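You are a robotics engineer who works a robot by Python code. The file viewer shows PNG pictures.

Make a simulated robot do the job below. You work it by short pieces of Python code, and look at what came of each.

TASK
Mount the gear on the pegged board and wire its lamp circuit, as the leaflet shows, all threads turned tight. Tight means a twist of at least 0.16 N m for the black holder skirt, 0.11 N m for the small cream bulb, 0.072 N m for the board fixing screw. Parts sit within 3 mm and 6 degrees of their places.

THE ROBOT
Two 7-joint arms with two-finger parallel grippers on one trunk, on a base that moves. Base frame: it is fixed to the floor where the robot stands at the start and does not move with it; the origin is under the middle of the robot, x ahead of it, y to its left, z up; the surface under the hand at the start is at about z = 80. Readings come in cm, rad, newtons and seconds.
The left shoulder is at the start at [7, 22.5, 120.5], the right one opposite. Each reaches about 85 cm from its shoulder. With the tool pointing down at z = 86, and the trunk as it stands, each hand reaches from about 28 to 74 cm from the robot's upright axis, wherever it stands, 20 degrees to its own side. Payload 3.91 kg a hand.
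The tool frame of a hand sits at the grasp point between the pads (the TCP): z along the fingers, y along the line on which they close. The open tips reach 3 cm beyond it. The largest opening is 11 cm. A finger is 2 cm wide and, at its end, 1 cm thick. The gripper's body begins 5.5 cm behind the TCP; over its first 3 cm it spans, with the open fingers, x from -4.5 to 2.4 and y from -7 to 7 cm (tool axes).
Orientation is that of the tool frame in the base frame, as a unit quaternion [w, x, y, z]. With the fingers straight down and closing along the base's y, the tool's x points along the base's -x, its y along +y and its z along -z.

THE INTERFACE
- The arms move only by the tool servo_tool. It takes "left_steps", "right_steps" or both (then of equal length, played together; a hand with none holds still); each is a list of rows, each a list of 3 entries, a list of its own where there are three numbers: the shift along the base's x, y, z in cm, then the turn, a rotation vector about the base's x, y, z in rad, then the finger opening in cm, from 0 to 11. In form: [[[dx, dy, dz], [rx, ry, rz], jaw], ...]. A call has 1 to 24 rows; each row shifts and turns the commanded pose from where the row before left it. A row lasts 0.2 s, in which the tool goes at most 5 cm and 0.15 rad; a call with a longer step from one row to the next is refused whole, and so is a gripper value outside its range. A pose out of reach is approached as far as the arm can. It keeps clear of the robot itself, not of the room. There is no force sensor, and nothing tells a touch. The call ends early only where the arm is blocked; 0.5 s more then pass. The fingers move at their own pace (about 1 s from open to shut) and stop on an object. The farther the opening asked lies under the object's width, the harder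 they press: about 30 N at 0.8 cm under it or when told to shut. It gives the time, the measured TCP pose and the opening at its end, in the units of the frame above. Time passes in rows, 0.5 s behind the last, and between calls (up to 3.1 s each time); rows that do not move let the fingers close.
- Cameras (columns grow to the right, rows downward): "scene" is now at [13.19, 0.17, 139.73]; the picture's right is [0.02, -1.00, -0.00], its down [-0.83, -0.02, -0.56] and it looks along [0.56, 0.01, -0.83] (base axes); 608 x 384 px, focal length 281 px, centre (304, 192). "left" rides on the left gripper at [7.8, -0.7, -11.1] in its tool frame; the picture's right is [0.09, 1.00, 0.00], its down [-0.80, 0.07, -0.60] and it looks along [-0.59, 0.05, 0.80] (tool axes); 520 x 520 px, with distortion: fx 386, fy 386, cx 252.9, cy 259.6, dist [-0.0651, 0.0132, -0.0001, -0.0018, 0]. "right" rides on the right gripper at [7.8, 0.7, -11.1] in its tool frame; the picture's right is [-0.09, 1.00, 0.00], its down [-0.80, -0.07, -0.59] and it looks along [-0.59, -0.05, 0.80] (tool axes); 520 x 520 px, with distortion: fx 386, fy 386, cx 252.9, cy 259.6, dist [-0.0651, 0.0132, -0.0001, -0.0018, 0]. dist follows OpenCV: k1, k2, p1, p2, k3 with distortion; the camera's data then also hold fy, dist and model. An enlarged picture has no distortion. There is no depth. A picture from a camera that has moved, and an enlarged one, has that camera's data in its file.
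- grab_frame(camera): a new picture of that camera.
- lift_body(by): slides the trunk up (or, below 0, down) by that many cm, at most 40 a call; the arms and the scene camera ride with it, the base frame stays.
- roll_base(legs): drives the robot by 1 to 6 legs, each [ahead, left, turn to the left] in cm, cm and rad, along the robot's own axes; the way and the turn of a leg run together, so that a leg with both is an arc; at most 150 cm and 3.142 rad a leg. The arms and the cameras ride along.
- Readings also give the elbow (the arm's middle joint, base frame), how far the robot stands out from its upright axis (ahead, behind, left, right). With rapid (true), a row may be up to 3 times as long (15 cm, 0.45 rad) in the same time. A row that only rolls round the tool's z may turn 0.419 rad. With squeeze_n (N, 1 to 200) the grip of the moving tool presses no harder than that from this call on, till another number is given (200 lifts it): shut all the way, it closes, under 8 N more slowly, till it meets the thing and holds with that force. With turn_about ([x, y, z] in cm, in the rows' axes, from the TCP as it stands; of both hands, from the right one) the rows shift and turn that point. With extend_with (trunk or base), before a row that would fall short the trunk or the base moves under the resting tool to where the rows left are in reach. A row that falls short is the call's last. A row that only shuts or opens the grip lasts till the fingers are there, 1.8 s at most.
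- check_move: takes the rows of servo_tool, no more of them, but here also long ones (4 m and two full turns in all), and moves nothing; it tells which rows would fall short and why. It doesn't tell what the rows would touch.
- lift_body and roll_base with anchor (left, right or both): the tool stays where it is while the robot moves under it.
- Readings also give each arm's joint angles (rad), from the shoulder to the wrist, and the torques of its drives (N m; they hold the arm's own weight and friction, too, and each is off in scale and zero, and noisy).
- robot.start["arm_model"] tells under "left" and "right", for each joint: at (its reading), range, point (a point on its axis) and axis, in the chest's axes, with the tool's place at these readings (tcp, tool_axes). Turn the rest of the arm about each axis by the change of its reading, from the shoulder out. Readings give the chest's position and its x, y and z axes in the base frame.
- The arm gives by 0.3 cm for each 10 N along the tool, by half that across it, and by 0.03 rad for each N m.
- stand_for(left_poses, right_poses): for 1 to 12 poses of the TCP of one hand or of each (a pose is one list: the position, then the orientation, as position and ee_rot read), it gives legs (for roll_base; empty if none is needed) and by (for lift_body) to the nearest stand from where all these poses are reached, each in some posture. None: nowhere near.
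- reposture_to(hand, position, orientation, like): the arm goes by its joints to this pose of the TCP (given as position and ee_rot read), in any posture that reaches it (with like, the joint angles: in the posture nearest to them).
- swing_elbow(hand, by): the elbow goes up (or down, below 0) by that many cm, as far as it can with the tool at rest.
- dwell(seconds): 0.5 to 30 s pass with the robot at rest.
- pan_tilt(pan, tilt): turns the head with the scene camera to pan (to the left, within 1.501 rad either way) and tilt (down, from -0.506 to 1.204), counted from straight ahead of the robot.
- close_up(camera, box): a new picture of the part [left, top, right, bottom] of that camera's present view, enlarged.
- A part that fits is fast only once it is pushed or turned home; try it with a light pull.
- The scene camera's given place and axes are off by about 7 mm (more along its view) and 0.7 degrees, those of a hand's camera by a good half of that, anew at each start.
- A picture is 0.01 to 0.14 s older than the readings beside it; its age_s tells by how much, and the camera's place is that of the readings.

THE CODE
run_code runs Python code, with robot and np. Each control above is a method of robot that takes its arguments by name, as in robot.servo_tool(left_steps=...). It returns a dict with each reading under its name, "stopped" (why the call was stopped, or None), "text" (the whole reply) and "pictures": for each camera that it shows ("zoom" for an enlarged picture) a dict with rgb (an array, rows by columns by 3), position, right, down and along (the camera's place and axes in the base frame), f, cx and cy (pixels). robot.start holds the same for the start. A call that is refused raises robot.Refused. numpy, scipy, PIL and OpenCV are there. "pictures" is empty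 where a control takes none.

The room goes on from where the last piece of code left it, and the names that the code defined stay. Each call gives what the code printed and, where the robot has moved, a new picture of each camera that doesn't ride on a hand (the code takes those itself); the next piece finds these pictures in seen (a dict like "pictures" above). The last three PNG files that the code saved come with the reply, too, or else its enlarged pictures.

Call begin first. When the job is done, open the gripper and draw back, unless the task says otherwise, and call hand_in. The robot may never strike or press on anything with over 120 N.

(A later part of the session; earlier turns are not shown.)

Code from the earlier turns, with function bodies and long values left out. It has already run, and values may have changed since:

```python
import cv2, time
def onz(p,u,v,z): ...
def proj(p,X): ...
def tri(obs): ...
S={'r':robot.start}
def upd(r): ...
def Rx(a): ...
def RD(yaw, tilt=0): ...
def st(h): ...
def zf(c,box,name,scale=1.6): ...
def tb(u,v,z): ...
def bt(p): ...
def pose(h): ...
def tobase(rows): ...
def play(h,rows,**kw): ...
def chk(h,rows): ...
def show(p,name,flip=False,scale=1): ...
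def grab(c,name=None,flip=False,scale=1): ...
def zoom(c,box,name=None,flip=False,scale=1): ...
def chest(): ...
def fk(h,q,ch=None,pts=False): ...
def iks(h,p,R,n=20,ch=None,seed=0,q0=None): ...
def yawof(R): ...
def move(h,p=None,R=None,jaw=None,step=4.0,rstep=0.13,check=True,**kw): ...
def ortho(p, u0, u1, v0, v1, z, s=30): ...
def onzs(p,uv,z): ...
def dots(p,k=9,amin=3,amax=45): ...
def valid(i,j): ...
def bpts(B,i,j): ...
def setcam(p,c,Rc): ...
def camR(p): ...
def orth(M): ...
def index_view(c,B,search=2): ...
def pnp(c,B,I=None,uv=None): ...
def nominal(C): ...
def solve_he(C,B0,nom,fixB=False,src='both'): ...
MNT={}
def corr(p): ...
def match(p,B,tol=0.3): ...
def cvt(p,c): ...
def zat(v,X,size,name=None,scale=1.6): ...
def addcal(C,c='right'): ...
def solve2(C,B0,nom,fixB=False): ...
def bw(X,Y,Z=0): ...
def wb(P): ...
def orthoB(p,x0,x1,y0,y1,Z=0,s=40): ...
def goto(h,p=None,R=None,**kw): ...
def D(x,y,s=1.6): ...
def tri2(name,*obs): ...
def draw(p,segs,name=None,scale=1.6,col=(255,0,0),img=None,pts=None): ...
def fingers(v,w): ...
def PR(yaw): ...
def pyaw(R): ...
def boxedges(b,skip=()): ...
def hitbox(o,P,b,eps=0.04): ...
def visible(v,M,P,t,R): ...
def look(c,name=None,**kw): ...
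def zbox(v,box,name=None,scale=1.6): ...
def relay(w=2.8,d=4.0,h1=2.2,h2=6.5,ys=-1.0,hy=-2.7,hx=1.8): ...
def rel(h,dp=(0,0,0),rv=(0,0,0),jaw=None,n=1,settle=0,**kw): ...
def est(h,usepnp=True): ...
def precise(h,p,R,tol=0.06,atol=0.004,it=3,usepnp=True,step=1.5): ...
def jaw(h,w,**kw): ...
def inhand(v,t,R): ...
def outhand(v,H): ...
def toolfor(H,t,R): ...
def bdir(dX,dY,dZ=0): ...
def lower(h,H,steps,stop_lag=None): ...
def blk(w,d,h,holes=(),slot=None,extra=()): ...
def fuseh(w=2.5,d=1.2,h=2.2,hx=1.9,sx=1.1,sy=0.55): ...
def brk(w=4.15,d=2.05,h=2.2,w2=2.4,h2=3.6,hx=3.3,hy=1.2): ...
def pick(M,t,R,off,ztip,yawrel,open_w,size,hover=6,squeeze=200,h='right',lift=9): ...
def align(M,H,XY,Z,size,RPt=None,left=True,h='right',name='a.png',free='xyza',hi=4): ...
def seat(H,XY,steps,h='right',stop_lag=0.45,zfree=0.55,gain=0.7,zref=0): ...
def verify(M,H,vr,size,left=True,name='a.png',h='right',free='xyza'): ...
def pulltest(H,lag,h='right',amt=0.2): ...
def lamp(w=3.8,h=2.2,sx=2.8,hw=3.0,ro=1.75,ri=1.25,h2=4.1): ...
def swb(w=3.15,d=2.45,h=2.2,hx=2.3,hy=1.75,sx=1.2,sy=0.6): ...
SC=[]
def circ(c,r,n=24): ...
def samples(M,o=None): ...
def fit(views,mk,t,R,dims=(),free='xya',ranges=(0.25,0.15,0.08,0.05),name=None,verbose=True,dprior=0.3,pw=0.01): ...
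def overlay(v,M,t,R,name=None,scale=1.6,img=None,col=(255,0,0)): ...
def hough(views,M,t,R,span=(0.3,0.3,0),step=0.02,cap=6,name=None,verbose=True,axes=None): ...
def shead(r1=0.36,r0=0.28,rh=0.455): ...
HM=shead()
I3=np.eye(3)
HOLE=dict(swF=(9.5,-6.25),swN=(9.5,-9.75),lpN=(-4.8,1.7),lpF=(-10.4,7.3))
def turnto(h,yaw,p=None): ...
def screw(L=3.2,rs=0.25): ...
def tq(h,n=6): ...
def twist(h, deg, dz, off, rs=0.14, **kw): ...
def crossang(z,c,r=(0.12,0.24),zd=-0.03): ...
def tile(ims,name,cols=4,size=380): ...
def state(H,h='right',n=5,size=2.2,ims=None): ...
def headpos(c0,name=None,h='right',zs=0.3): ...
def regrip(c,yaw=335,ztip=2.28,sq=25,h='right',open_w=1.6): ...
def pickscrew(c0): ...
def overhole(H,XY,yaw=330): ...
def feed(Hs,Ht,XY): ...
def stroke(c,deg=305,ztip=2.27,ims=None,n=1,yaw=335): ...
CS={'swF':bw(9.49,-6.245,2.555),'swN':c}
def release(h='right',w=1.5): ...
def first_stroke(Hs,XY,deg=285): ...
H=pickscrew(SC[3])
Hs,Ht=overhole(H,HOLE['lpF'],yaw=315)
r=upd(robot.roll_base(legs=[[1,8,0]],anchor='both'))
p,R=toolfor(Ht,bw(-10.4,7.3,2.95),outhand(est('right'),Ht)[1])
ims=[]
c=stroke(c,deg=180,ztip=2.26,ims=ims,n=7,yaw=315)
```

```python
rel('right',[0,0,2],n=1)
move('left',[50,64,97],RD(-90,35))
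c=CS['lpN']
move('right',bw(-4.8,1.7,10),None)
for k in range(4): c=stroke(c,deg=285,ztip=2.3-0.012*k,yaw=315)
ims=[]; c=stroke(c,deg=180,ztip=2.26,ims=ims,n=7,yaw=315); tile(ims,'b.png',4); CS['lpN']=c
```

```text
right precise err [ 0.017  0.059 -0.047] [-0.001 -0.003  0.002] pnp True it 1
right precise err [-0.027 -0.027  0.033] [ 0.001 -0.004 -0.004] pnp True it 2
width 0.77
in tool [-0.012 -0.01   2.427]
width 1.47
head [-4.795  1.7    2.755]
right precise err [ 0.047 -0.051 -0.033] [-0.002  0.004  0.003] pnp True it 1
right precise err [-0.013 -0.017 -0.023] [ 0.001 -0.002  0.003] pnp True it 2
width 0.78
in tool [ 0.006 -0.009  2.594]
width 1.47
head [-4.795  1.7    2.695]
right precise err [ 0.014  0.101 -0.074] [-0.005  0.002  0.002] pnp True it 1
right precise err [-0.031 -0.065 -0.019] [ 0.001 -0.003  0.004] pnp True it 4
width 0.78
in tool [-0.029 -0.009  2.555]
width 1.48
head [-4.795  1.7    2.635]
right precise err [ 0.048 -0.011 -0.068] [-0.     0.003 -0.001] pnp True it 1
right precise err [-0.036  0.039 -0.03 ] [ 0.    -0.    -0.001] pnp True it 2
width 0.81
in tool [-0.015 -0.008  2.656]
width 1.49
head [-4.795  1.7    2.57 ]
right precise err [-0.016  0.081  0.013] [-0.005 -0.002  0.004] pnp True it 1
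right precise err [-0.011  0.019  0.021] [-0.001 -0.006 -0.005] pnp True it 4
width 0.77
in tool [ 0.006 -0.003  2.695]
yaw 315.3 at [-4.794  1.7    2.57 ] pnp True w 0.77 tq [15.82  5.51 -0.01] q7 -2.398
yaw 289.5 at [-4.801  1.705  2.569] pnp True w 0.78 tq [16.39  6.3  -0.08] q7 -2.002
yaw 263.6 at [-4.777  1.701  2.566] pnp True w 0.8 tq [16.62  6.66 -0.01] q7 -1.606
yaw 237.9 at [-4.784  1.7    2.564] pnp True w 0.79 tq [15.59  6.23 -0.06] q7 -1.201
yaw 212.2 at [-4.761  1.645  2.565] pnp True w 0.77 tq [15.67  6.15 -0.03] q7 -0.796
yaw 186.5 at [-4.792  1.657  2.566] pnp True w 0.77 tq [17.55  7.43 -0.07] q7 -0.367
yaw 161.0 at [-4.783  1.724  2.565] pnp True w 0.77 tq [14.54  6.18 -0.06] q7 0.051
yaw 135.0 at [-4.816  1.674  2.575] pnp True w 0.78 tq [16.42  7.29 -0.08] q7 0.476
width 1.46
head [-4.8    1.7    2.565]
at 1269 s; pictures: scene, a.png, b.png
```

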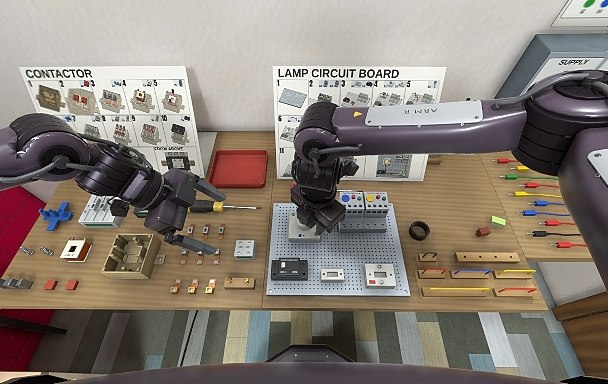

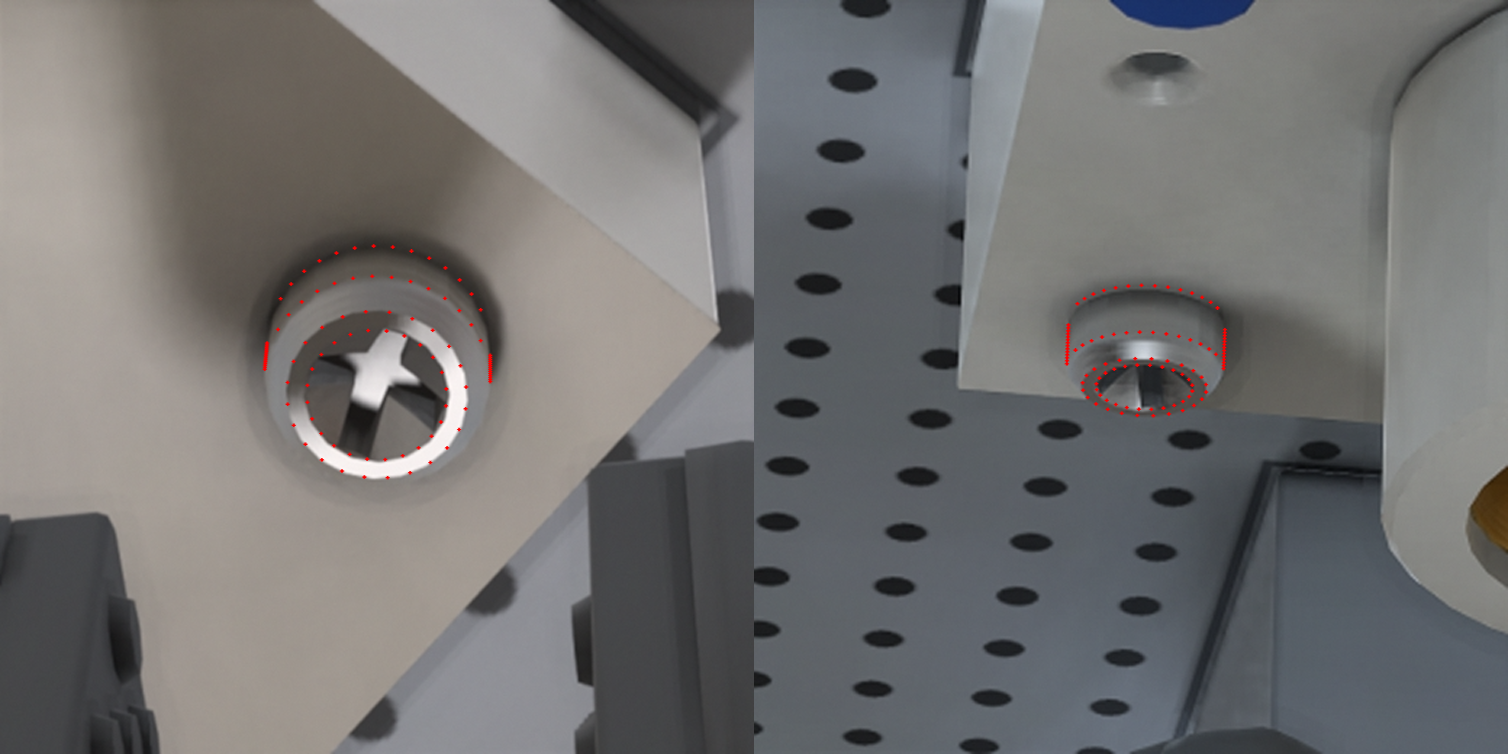

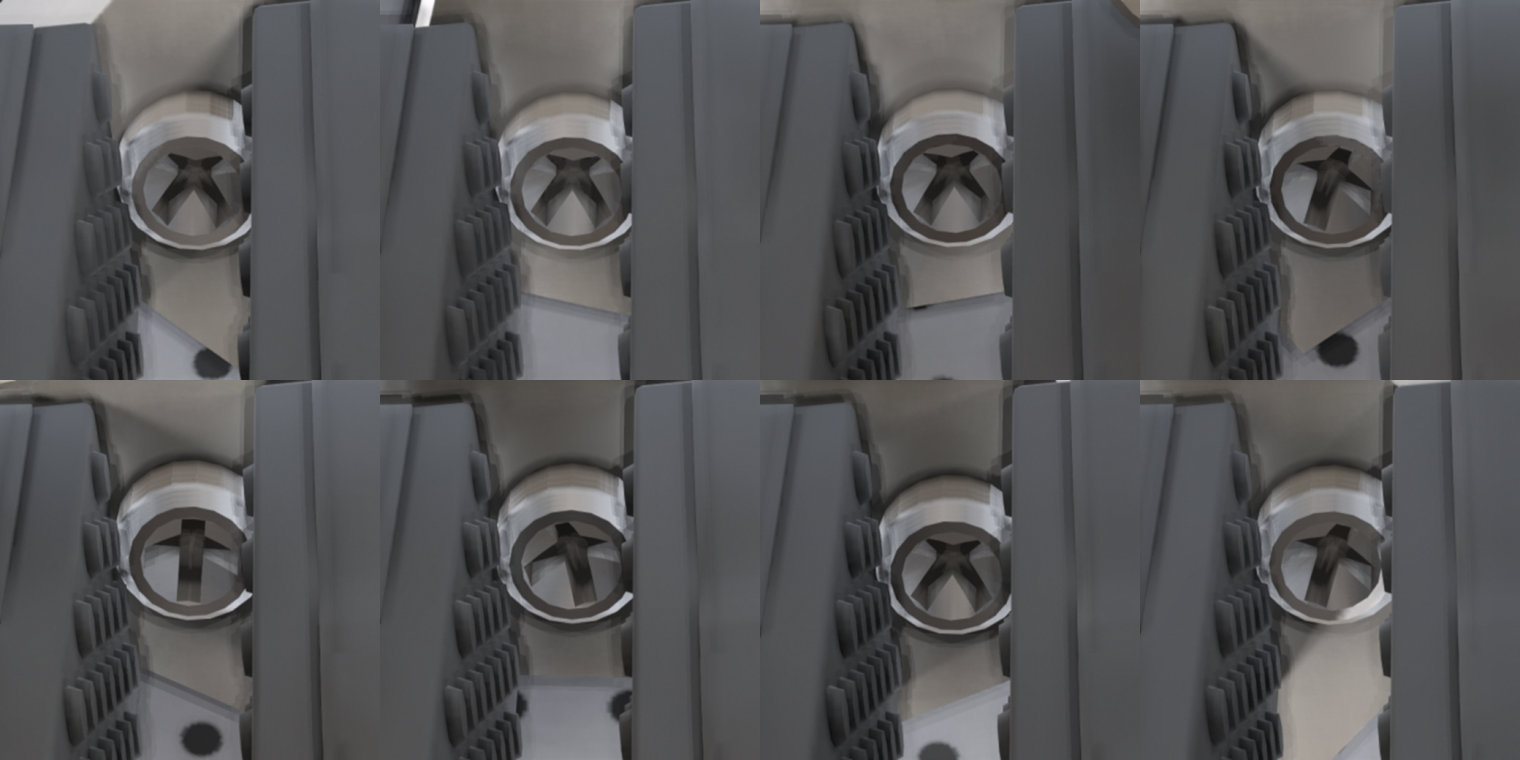

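```python
def topview(c,yaw=90,h='right'):
    R=RD(yaw,-8); cam=c+[0,0,19]; p=cam-R@MNT[h][0]; move(h,p,R); upd(robot.dwell(seconds=0.5)); v=look(h,verbose=False); z=zat(v,c,2.5)
    c2=hough([z],HM,c,I3,span=(.1,.1,0),verbose=False); b=wb(c2); return orthoB(z,b[0]-.6,b[0]+.6,b[1]-.6,b[1]+.6,b[2],s=316)
def crossA(im):
    g=im.astype('float32').mean(2); n=g.shape[0]; a=np.radians(np.arange(0,360,1.0)); r=np.linspace(0.19,0.255,6)*316
    pr=cv2.remap(g,(n/2-.5+r[:,None]*np.cos(a)).astype('float32'),(n/2-.5-r[:,None]*np.sin(a)).astype('float32'),cv2.INTER_LINEAR).mean(0)
    e=np.abs(np.roll(pr,-2)-np.roll(pr,2)); e=e/(e+e.mean()); f=e.reshape(4,90).sum(0); sc_=np.max([np.roll(f,w)+np.roll(f,-w) for w in(15,16,17,18)],0)
    return int(sc_.argmax())
move('left',[50,68,101],RD(-90,20)); rel('right',[0,0,4])
jaw('right',6)
X0={k:topview(c) for k,c in CS.items()}; print({k:crossA(i) for k,i in X0.items()}); tile(list(X0.values()),'c.png',4)
move('right',[60,38,99],RD(20)); upd(robot.dwell(seconds=0.5)); vT1=look('right','a.png'); zT1=zat(vT1,[67,38,81.3],23)
move('right',[52,20,102],RD(90))
move('left',[63,49,97],RD(-90)); upd(robot.dwell(seconds=0.5)); vT2=look('left','b.png')
```

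```text
width 6.02
CHECK: right hand would fall short: row 2 (row 2: the arm would meet the robot's body; short by 1.4 cm and 0.0 rad; no clear posture reaches the last pose from here; it does with the base 10.0 cm ahead and 0.0 to the left; it does with the tool turned by [-0.07, -0.244, 0.035] rad about the base axes; with extend_with the robot looks for a place from which the rows are in reach)
Traceback (most recent call last):
  File "code84", line 12, in <module>
    X0={k:topview(c) for k,c in CS.items()}; print({k:crossA(i) for k,i in X0.items()}); tile(list(X0.values()),'c.png',4)
          ~~~~~~~^^^
  File "code84", line 3, in topview
    R=RD(yaw,-8); cam=c+[0,0,19]; p=cam-R@MNT[h][0]; move(h,p,R); upd(robot.dwell(seconds=0.5)); v=look(h,verbose=False); z=zat(v,c,2.5)
                                                     ~~~~^^^^^^^
  File "code15", line 7, in move
    if 'every row is in reach' not in tx: print('CHECK:',tx); raise RuntimeError('unreachable')
                                                              ^^^^^^^^^^^^^^^^^^^^^^^^^^^^^^^^^
RuntimeError: unreachable
at 1279 s; pictures: scene, 2288_zoom.png, 2292_zoom.png, 2297_zoom.png
```

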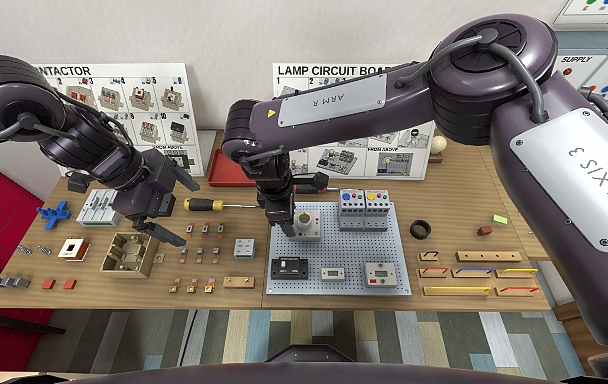

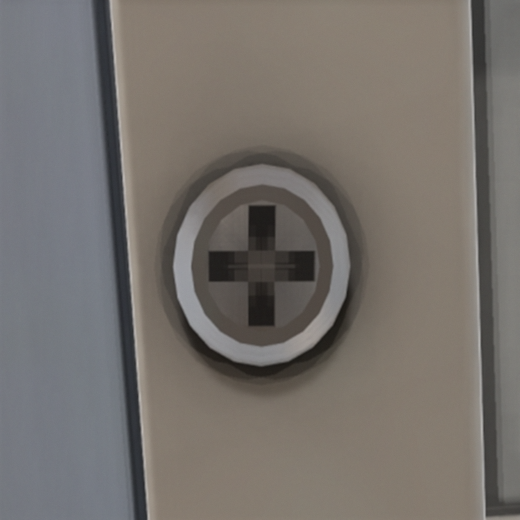

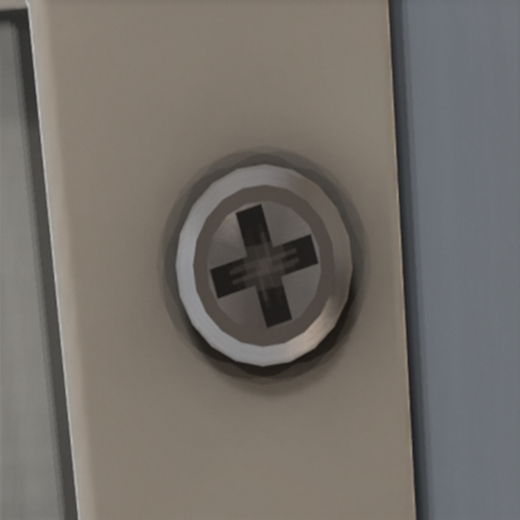

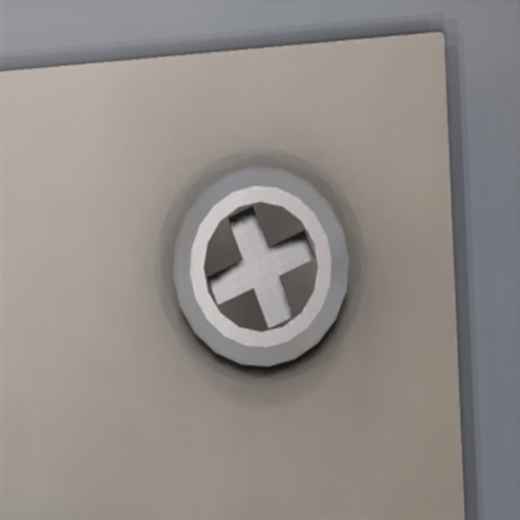

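```python
def topview(c,yaw=90,h='right',dv=0):
    R=RD(yaw,-4); cam=c+[0,dv,20]; p=cam-R@MNT[h][0]; move(h,p,R); upd(robot.dwell(seconds=0.5)); v=look(h,verbose=False); z=zat(v,c,2.5)
    c2=hough([z],HM,c,I3,span=(.1,.1,0),verbose=False); b=wb(c2); return orthoB(z,b[0]-.6,b[0]+.6,b[1]-.6,b[1]+.6,b[2],s=316)
def crosses(name):
    X={k:topview(CS[k],dv=-5 if k=='lpF' else -1) for k in('lpF','lpN','swF','swN')}; A={k:crossA(i) for k,i in X.items()}; print(A); tile(list(X.values()),name,4); return X,A
X0,A0=crosses('c.png')
move('right',[50,30,99],RD(60)); move('right',[60,38,99],RD(20)); upd(robot.dwell(seconds=0.5)); vT1=look('right','a.png'); zT1=zat(vT1,[67,38,81.3],23)
move('right',[52,20,102],RD(90))
move('left',[63,49,97],RD(-90)); upd(robot.dwell(seconds=0.5)); vT2=look('left','b.png')
```

```text
{'lpF': 85, 'lpN': 18, 'swF': 86, 'swN': 12}
pnp n 102 rms 0.09 d [ 0.082  0.067 -0.049  0.    -0.     0.001]
right tool [60.069 38.081 98.938] yaw 20.29 z [ 0.     0.004 -1.   ] w 6.02
pnp n 219 rms 0.09 d [-0.047  0.03   0.011 -0.     0.     0.001]
left tool [63.13  48.793 97.072] yaw -90.04 z [ 0.     0.001 -1.   ] w 11.0
at 1295 s; pictures: scene, c.png, a.png, b.png
```

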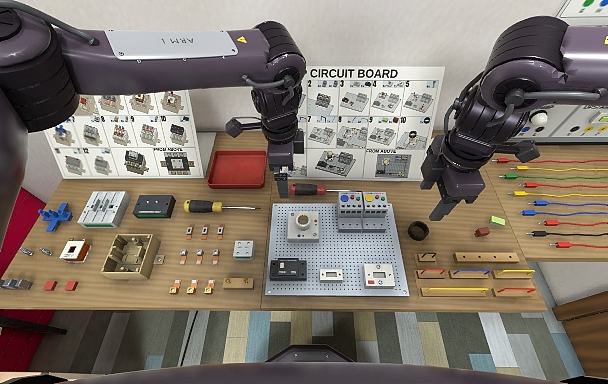

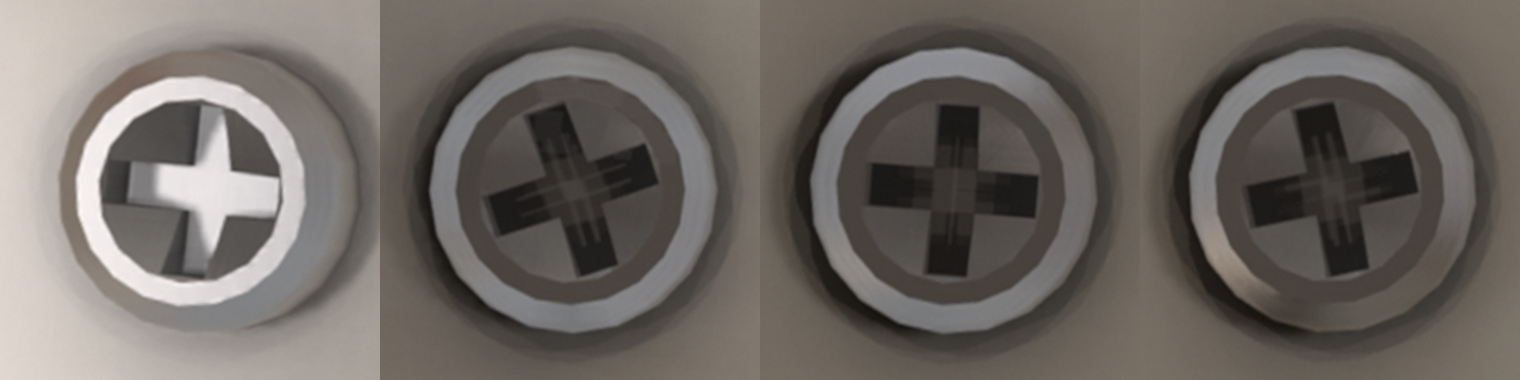

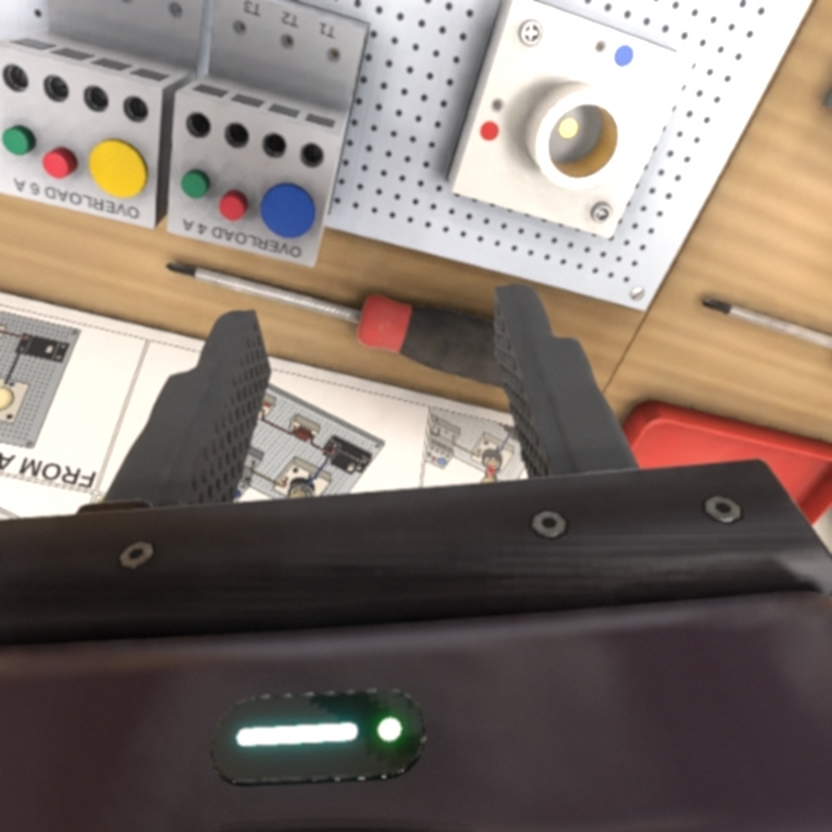

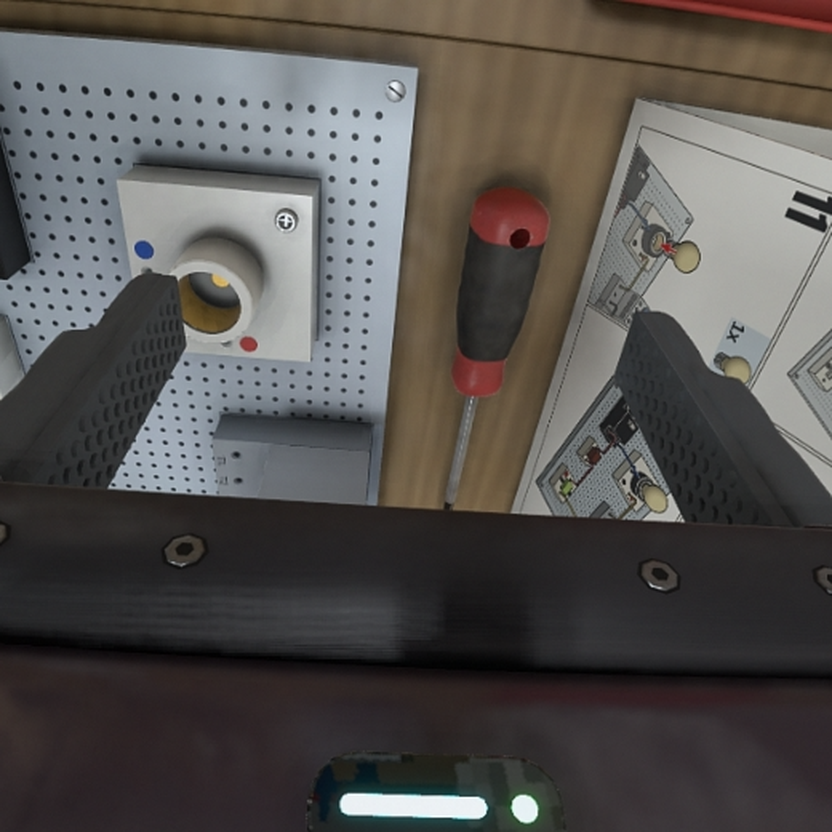

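```python
zT2=zat(vT2,[67,42,81.3],15)
move('left',[65,40,99],RD(-90)); upd(robot.dwell(seconds=0.5)); vT3=look('left'); zT3=zat(vT3,[67,40,81.3],22); zT3t=zat(vT3,[67,29.5,81],4,'b.png')
def gridded(p,u0,u1,v0,v1,z,s=60):
    im=ortho(p,u0,u1,v0,v1,z,s).copy()
    for u in range(int(np.ceil(u0)),int(u1)+1):
        y=int((u1-u)*s); cv2.line(im,(0,y),(12,y),(255,255,0),1); cv2.putText(im,str(u),(14,y+5),0,0.45,(255,255,0),1)
    for v in range(int(np.ceil(v0)),int(v1)+1):
        x=int((v1-v)*s); cv2.line(im,(x,0),(x,12),(255,255,0),1); cv2.putText(im,str(v),(x-8,26),0,0.45,(255,255,0),1)
    return im
show(np.vstack([gridded(p,63,71,26,50,81.4) for p in(zT1,zT2,zT3)]),'a.png')
print(onz(vT2,*D(637,98),80.1), tri2('leaf',(vT2,(686,258)),(vT1,(492,458))))
```

```text
pnp n 171 rms 0.09 d [-0.008 -0.    -0.045  0.    -0.     0.   ]
left tool [65.058 40.027 99.094] yaw -90.02 z [ 0.001  0.    -1.   ] w 11.0
leaf [74.17 47.68 83.4 ] [[-9.9, -6.1], [-3.7, 7.2]]
[72.305 52.705 80.1  ] [74.166 47.677 83.399]
at 1297 s; pictures: scene, b.png, a.png
```

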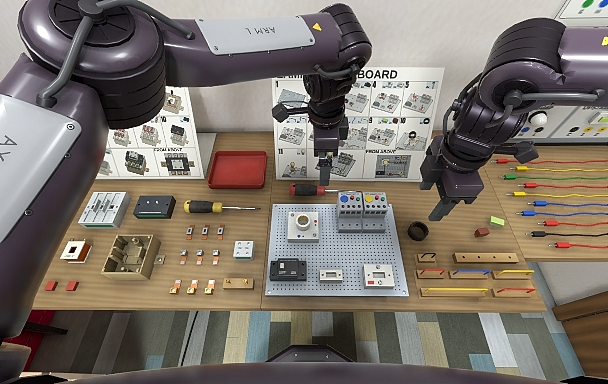

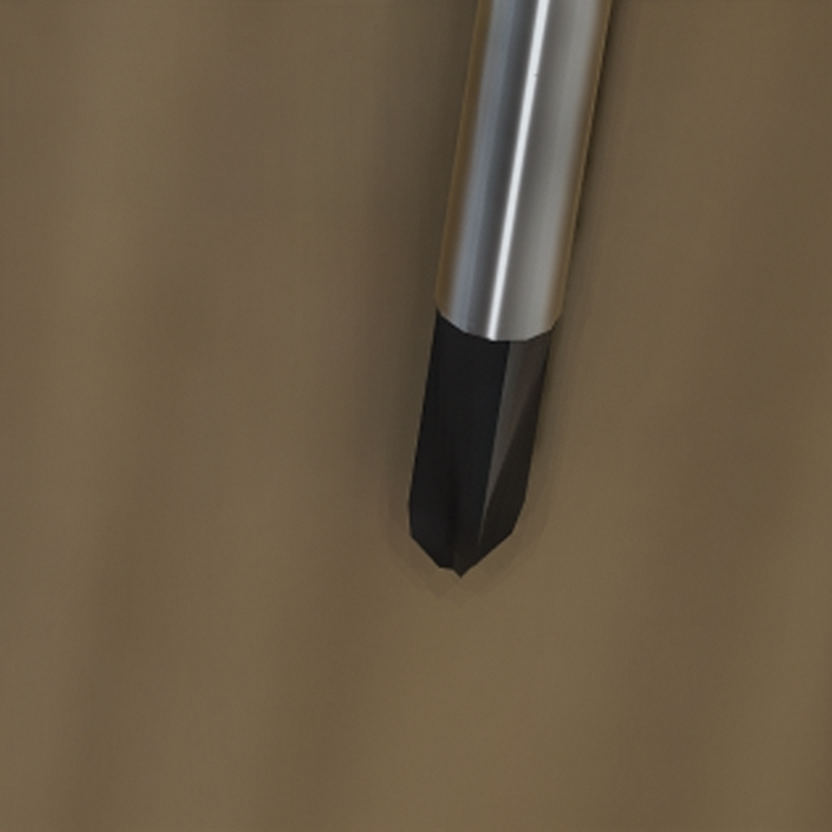

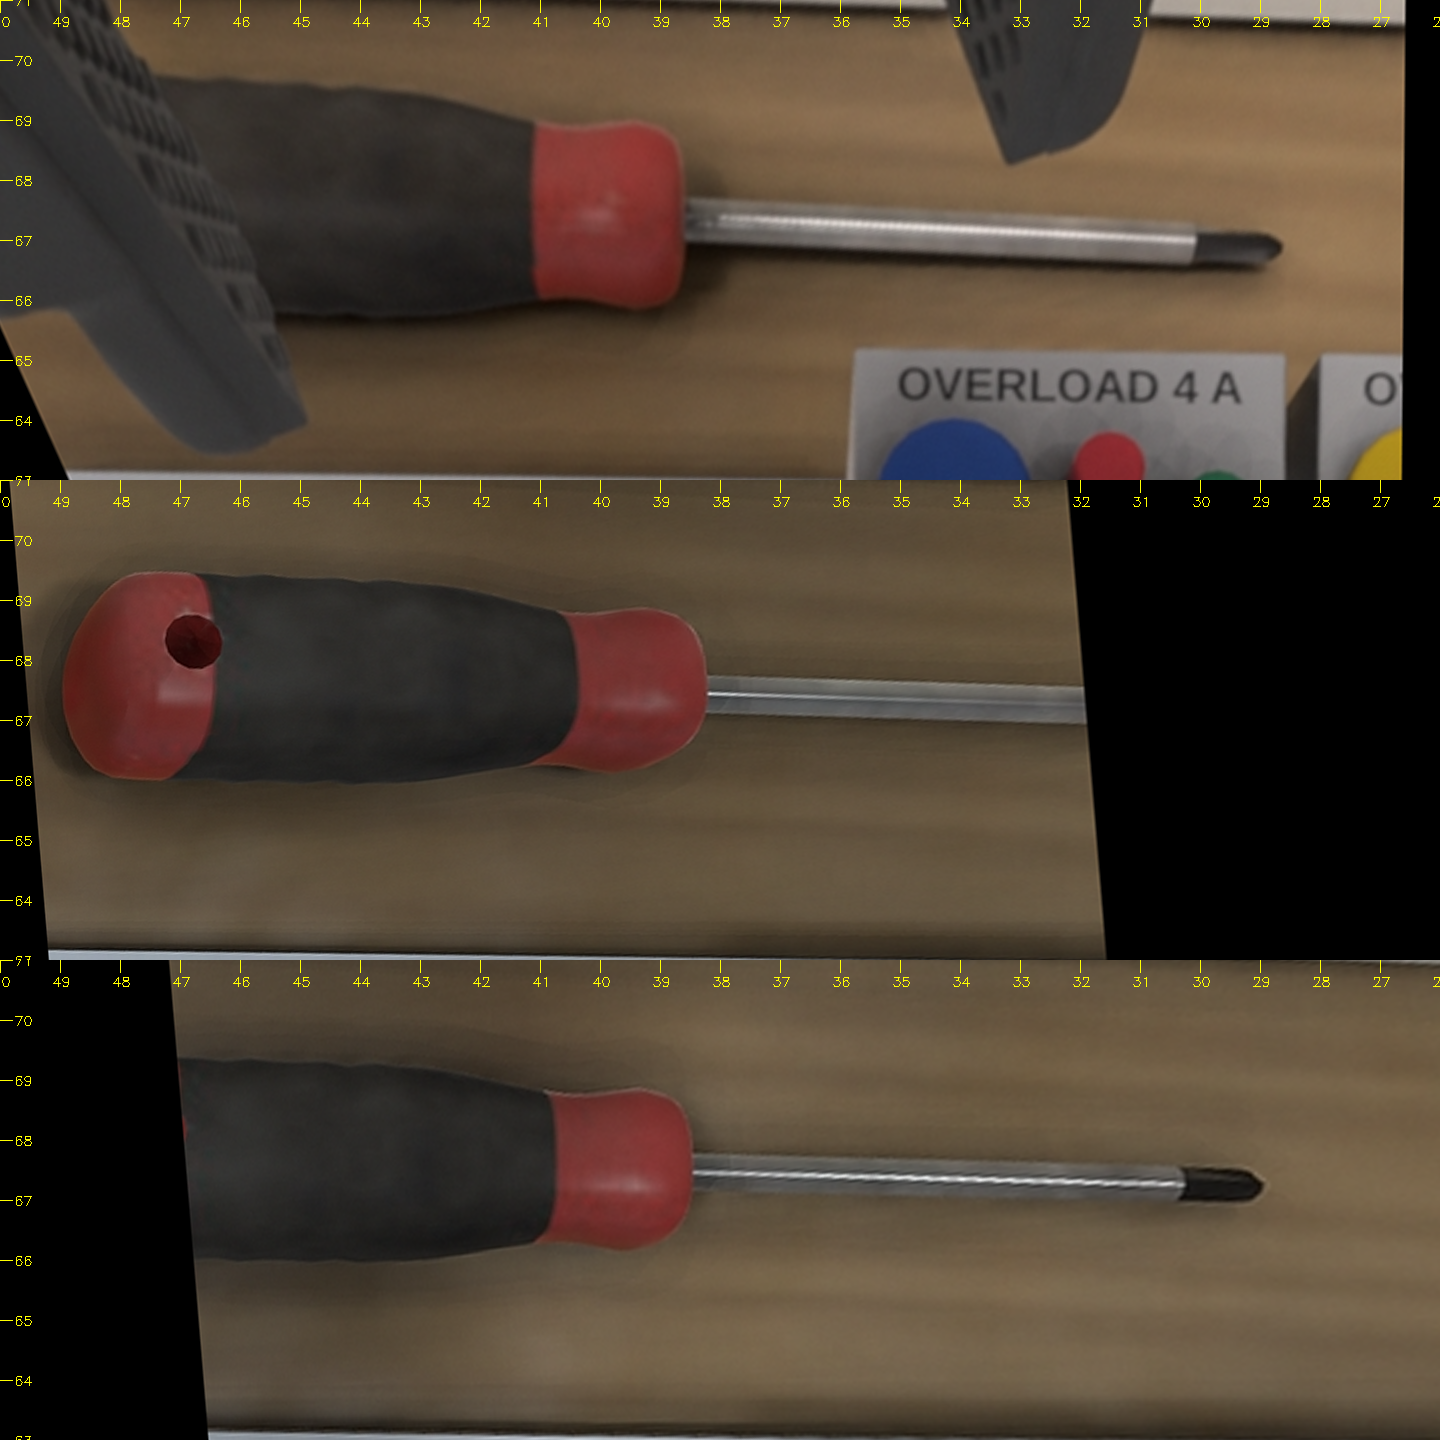

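```python
Xt=tri([(zT1,)+tuple(proj(zT1,[66.88,28.62,81.4])),(zT3,)+tuple(proj(zT3,[67.25,28.95,81.4]))]); print('tip',Xt)
Xc=tri([(zT1,)+tuple(proj(zT1,[67.37,38.6,81.4])),(zT3,)+tuple(proj(zT3,[67.46,38.46,81.4]))]); print('shaft root',Xc)
move('left',[56,48,102],RD(-90))
c0,C0=chest(); print(c0)
q0=np.array(S['r']['left_joint angles'])
for du,dz in[(0,0),(5,0),(0,-8),(5,-6),(8,-6)]:
    ch=(c0+[du,0,dz],C0)
    print(du,dz,[q.round(2) for q in iks('left',np.array([67.65,43.2,83.6]),RD(-270),n=1,ch=ch,q0=np.r_[q0[:6],-1.5])])
for P_,R_ in[([50,38,101],RD(-90,90)),([52,38,101],RD(-70,90)),([52,42,101],RD(-60,90))]:
    for q in iks('left',np.array(P_),R_,n=1,q0=q0): print(P_,q.round(2),fk('left',q,pts=True)[2][3].round(0))
```

```text
tip (array([67.337, 28.372, 80.503]), [array([-0.1,  0.1]), array([-0.1, -0.1])])
shaft root (array([67.399, 38.542, 81.466]), [array([-1.4,  0.9]), array([-1. , -1.5])])
[  9.937  43.784 128.33 ]
0 0 [array([ 1.39, -0.26, -2.31,  0.52, -1.01,  0.47, -2.15])]
5 0 [array([ 1.39, -0.04, -2.01,  0.91, -1.12,  0.11, -2.12])]
0 -8 [array([ 1.59, -0.14, -2.16,  0.8 , -1.13,  0.42, -2.11])]
5 -6 [array([ 1.57, -0.01, -2.07,  1.1 , -1.12,  0.22, -1.98])]
8 -6 [array([ 1.59,  0.05, -2.06,  1.26, -1.11,  0.16, -1.89])]
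[50, 38, 101] [ 0.53  0.73 -1.07  1.79 -0.42  0.53  0.66] [ 29.  85. 109.]
[52, 38, 101] [ 0.46  0.78 -1.18  1.93 -0.01  0.23  0.71] [ 27.  86. 109.]
[52, 42, 101] [ 0.29  0.87 -1.09  2.03  0.12  0.15  0.66] [ 23.  88. 109.]
at 1299 s; pictures: scene
```

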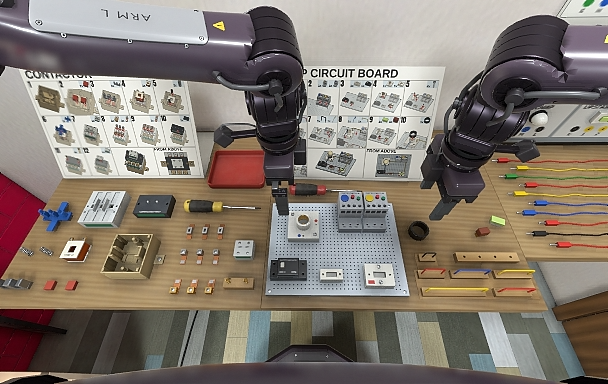

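```python
move('right',[50,8,106],RD(90)); move('left',[52,48,106],RD(-90))
r=upd(robot.roll_base(legs=[[5,0,0]])); r=upd(robot.lift_body(by=-5)); print(r['stopped'],chest()[0])
turnto('left',-269,[58,45,99]); st('left')
move('left',[66,43.2,94],RD(-269),jaw=4.7); move('left',[67.65,43.2,90],RD(-269),step=2); upd(robot.dwell(seconds=0.5))
v=look('left','b.png'); z=zat(v,[67.6,42,81.6],14); st('left')
show(gridded(z,63,72,33,50,81.65,s=70),'a.png')
```

```text
None [ 14.738  43.714 123.56 ]
left t 1309.2 p [57.82 44.93 98.91] z [ 0.003 -0.002 -1.   ] yaw 90.8 w 11.0 q [ 2.27  0.08 -2.3   1.86 -0.77  0.5  -1.4 ] tq [14.74, 3.58, 5.94, -4.09, -0.03, -0.11, 0.06]
pnp n 72 rms 0.11 d [ 0.055 -0.022 -0.037  0.    -0.    -0.   ]
left tool [67.719 43.124 90.017] yaw 90.89 z [ 0.002  0.001 -1.   ] w 4.73
left t 1311.8 p [67.75 43.23 90.11] z [ 0.001  0.002 -1.   ] yaw 90.9 w 4.73 q [ 1.81 -0.02 -2.23  1.27 -0.98  0.42 -1.78] tq [19.64, 2.01, 6.31, -2.82, -0.02, -0.1, 0.01]
at 1312 s; pictures: scene, b.png, a.png
```

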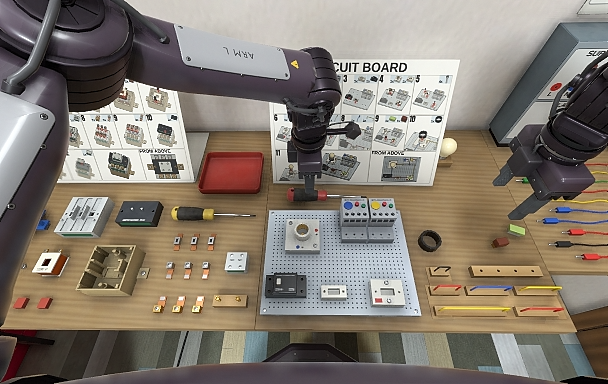

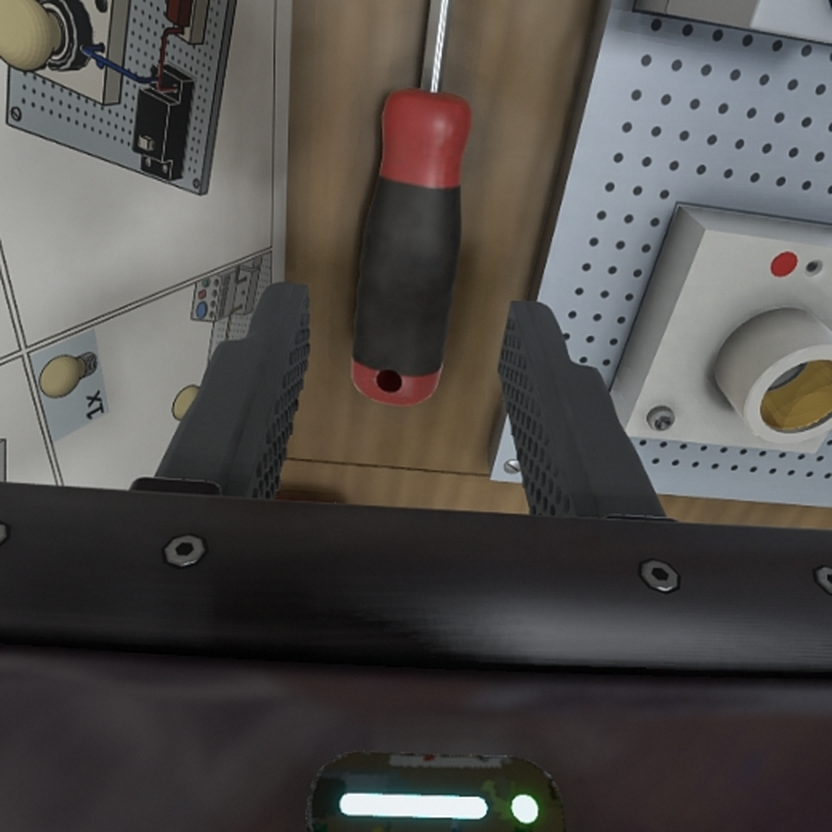

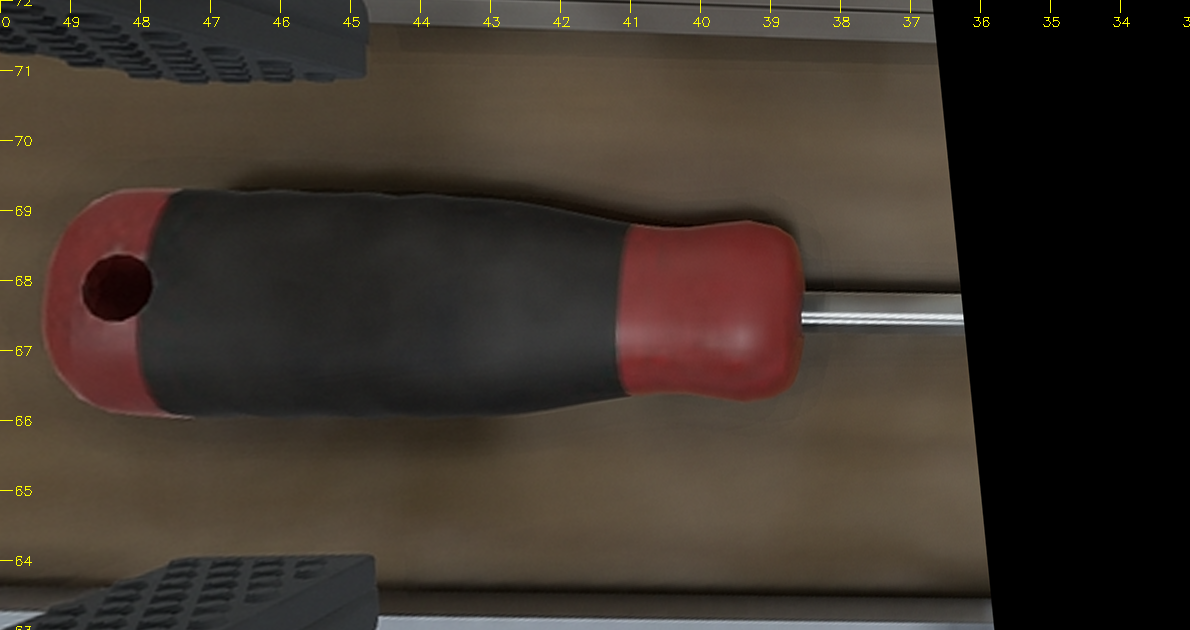

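```python
RgD=RD(88.9)
precise('left',[67.62,43.2,86.5],RgD,it=1); v=precise('left',[67.62,43.2,83.5],RgD,it=1,step=1)
jaw('left',0,squeeze_n=200); v=look('left','a.png'); DRV0=(v['tp'].copy(),v['tR'].copy())
rel('left',[0,0,2],n=4); rel('left',[-0.5,0,5],n=4); rel('left',[-1,0,7],n=4,settle=1)
v=look('left','b.png')
```

```text
left precise err [ 0.048 -0.138 -0.024] [ 0.001 -0.004  0.001] pnp True it 1
left precise err [-0.077  0.009 -0.002] [ 0.001 -0.004  0.002] pnp False it 1
width 3.29
left tool [67.659 43.173 83.589] yaw 88.81 z [ 0.     0.003 -1.   ] w 3.29
pnp n 166 rms 0.08 d [ 0.055 -0.09  -0.035 -0.    -0.001 -0.   ]
left tool [66.221 43.018 97.474] yaw 88.81 z [-0.     0.004 -1.   ] w 3.29
at 1320 s; pictures: scene, a.png, b.png
```

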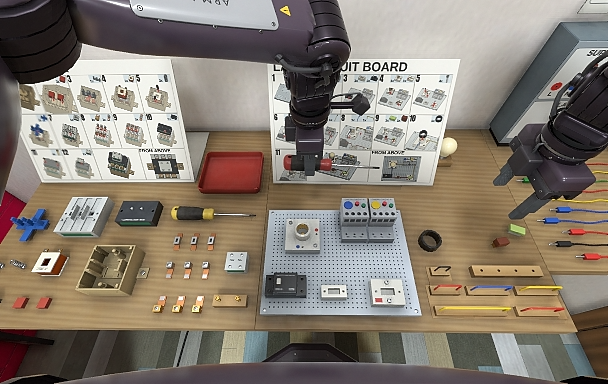

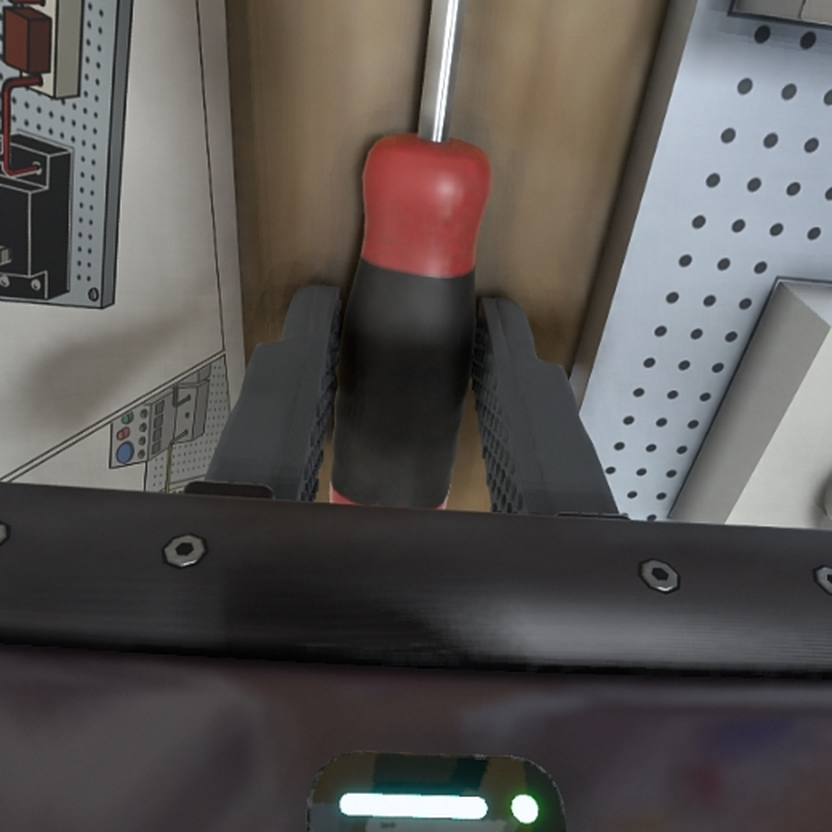

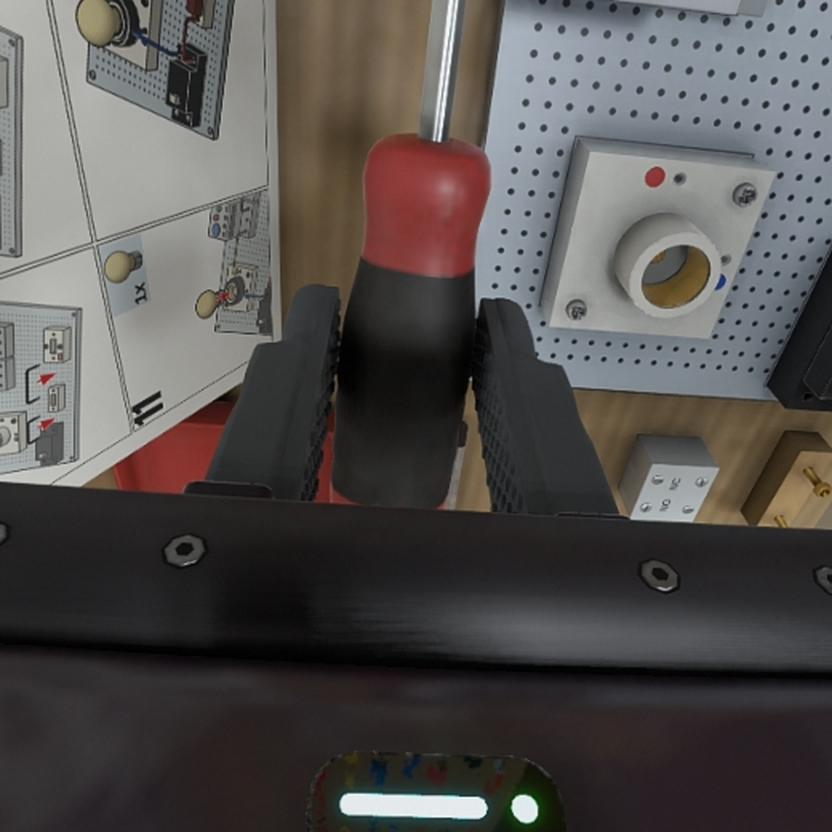

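```python
move('left',[57,45,100],None)
r=upd(robot.roll_base(legs=[[-5,-2,0]])); r=upd(robot.lift_body(by=5)); print(r['stopped'],chest()[0])
turnto('left',-90,[51,42,104]); st('left')
move('left',[51,40,103],RD(-85,45),rstep=0.1); st('left')
move('left',[51,38,102],RD(-80,90),rstep=0.1); st('left'); st('right')
v=look('left','b.png')
```

```text
None [  9.963  41.482 128.35 ]
left t 1329.7 p [ 51.01  42.2  103.91] z [-0.002  0.004 -1.   ] yaw -90.2 w 3.29 q [ 1.94  0.24 -1.9   1.83 -1.25  0.29  1.58] tq [16.06, 2.56, 7.9, -2.6, -0.06, 0.06, 0.05]
left t 1332.3 p [ 50.95  39.75 103.04] z [ 0.065 -0.705 -0.706] yaw -84.7 w 3.29 q [ 1.59  0.81 -1.84  2.08 -0.57  0.07  1.34] tq [14.16, 0.96, 9.74, 1.26, 1.63, 0.23, 0.02]
left t 1334.4 p [ 51.1   38.19 102.03] z [ 0.173 -0.985 -0.   ] yaw -80.0 w 3.26 q [ 1.04  0.89 -1.84  1.92  0.31  0.4   0.99] tq [12.12, 1.89, 9.13, 5.39, 1.91, 0.68, 0.13]
right t 1334.4 p [ 50.1    6.01 105.87] z [-0.002 -0.003 -1.   ] yaw 89.7 w 6.02 q [ 2.3   1.25 -2.29  2.   -1.47  0.19  0.68] tq [10.09, -5.87, 7.21, -0.26, 0.13, 0.05, -0.02]
left tool [ 51.068  38.221 101.991] yaw -80.06 z [ 0.173 -0.985  0.001] w 3.26
at 1334 s; pictures: scene, b.png
```

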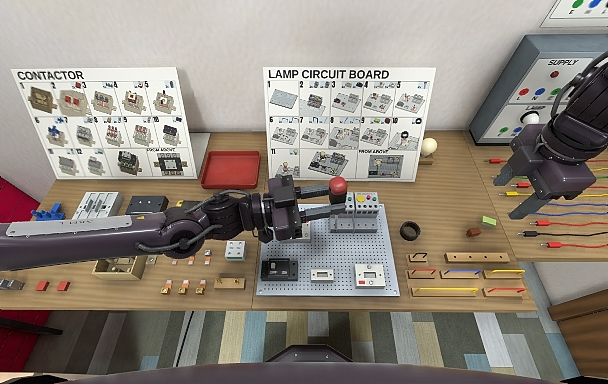

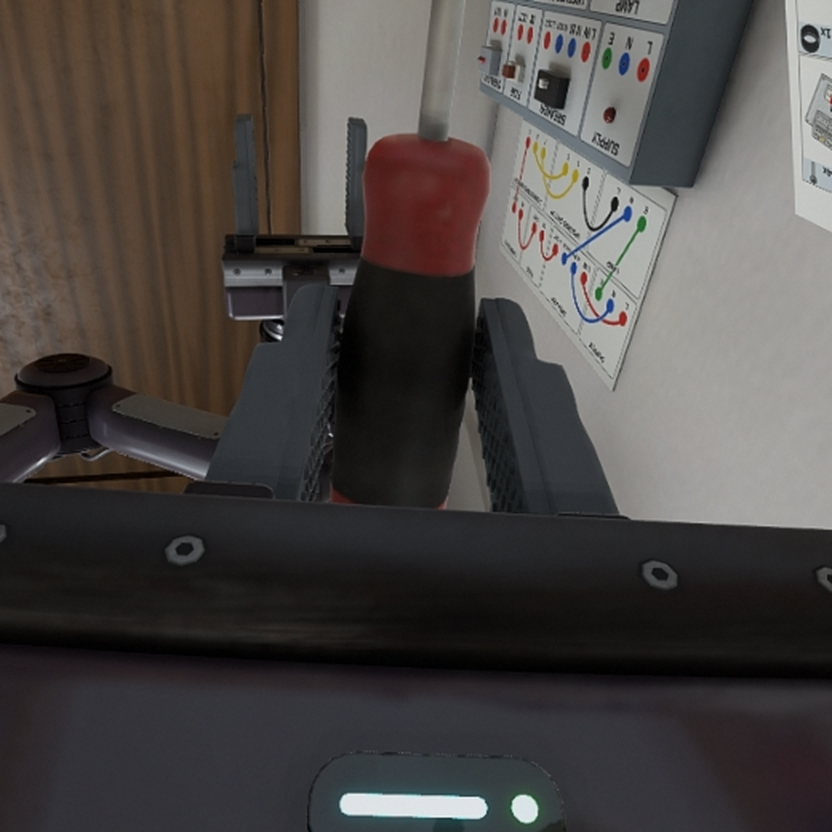

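```python
def driver():
    return dict(boxes=[],cyls=[((0,0,1.6),(0,0,5.5),0.3),((0,0,5.5),(0,0,9.6),0.3)],n=12)
def frameZ(zv,xh):
    zv=zv/np.linalg.norm(zv); x=xh-zv*(xh@zv); x/=np.linalg.norm(x); return np.stack([x,np.cross(zv,x),zv],1)
tip0=np.array([67.35,28.37,80.5]); hp0=np.array([67.66,43.17,81.6]); Rd0=frameZ(hp0-tip0,np.array([1.,0,0]))
HL=(DRV0[1].T@(tip0-DRV0[0]),DRV0[1].T@Rd0); print(HL)
move('left',[51,38,102],RD(-80,85.8)); upd(robot.dwell(seconds=0.5))
vl=look('left',usepnp=False); t,R=outhand(vl,HL); print(t,R[:,2])
move('right',[49,22,100],RD(80,22)); upd(robot.dwell(seconds=0.5)); vr=look('right','b.png'); za=zat(vr,t+[0,0,5],13)
move('right',[42,24,101],RD(50,22)); upd(robot.dwell(seconds=0.5)); vr2=look('right'); zb=zat(vr2,t+[0,0,5],13); zt=zat(vr2,t+[0,0,0.5],3,'c.png')
t1,R1,_=fit([za,zb],driver,t,R,free='xyrp',name='a.png',ranges=(.4,.25,.15,.08,.05),pw=0.003)
```

```text
(array([14.817,  0.003,  3.04 ]), array([[ 0.   , -0.071, -0.997],
       [-1.   ,  0.002, -0.   ],
       [ 0.002,  0.997, -0.071]]))
left tool [ 51.052  37.976 102.045] yaw -79.84 z [ 0.176 -0.981 -0.079] w 3.26
[51.395 36.146 87.035] [ 0.    -0.008  1.   ]
pnp n 284 rms 0.09 d [-0.044 -0.019 -0.038 -0.001  0.     0.001]
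right tool [ 49.003  21.962 100.148] yaw 79.78 z [ 0.065  0.369 -0.927] w 6.02
CHECK: right hand would fall short: row 5 (row 5: joint 4 at its end (1 is at the shoulder); short by 0.8 cm and 0.052 rad; the last pose is in reach with the trunk moved by 5.0 cm; with extend_with the robot looks for a place from which the rows are in reach)
Traceback (most recent call last):
  File "code91", line 11, in <module>
    move('right',[42,24,101],RD(50,22)); upd(robot.dwell(seconds=0.5)); vr2=look('right'); zb=zat(vr2,t+[0,0,5],13); zt=zat(vr2,t+[0,0,0.5],3,'c.png')
    ~~~~^^^^^^^^^^^^^^^^^^^^^^^^^^^^^^^
  File "code15", line 7, in move
    if 'every row is in reach' not in tx: print('CHECK:',tx); raise RuntimeError('unreachable')
                                                              ^^^^^^^^^^^^^^^^^^^^^^^^^^^^^^^^^
RuntimeError: unreachable
at 1337 s; pictures: scene, b.png
```

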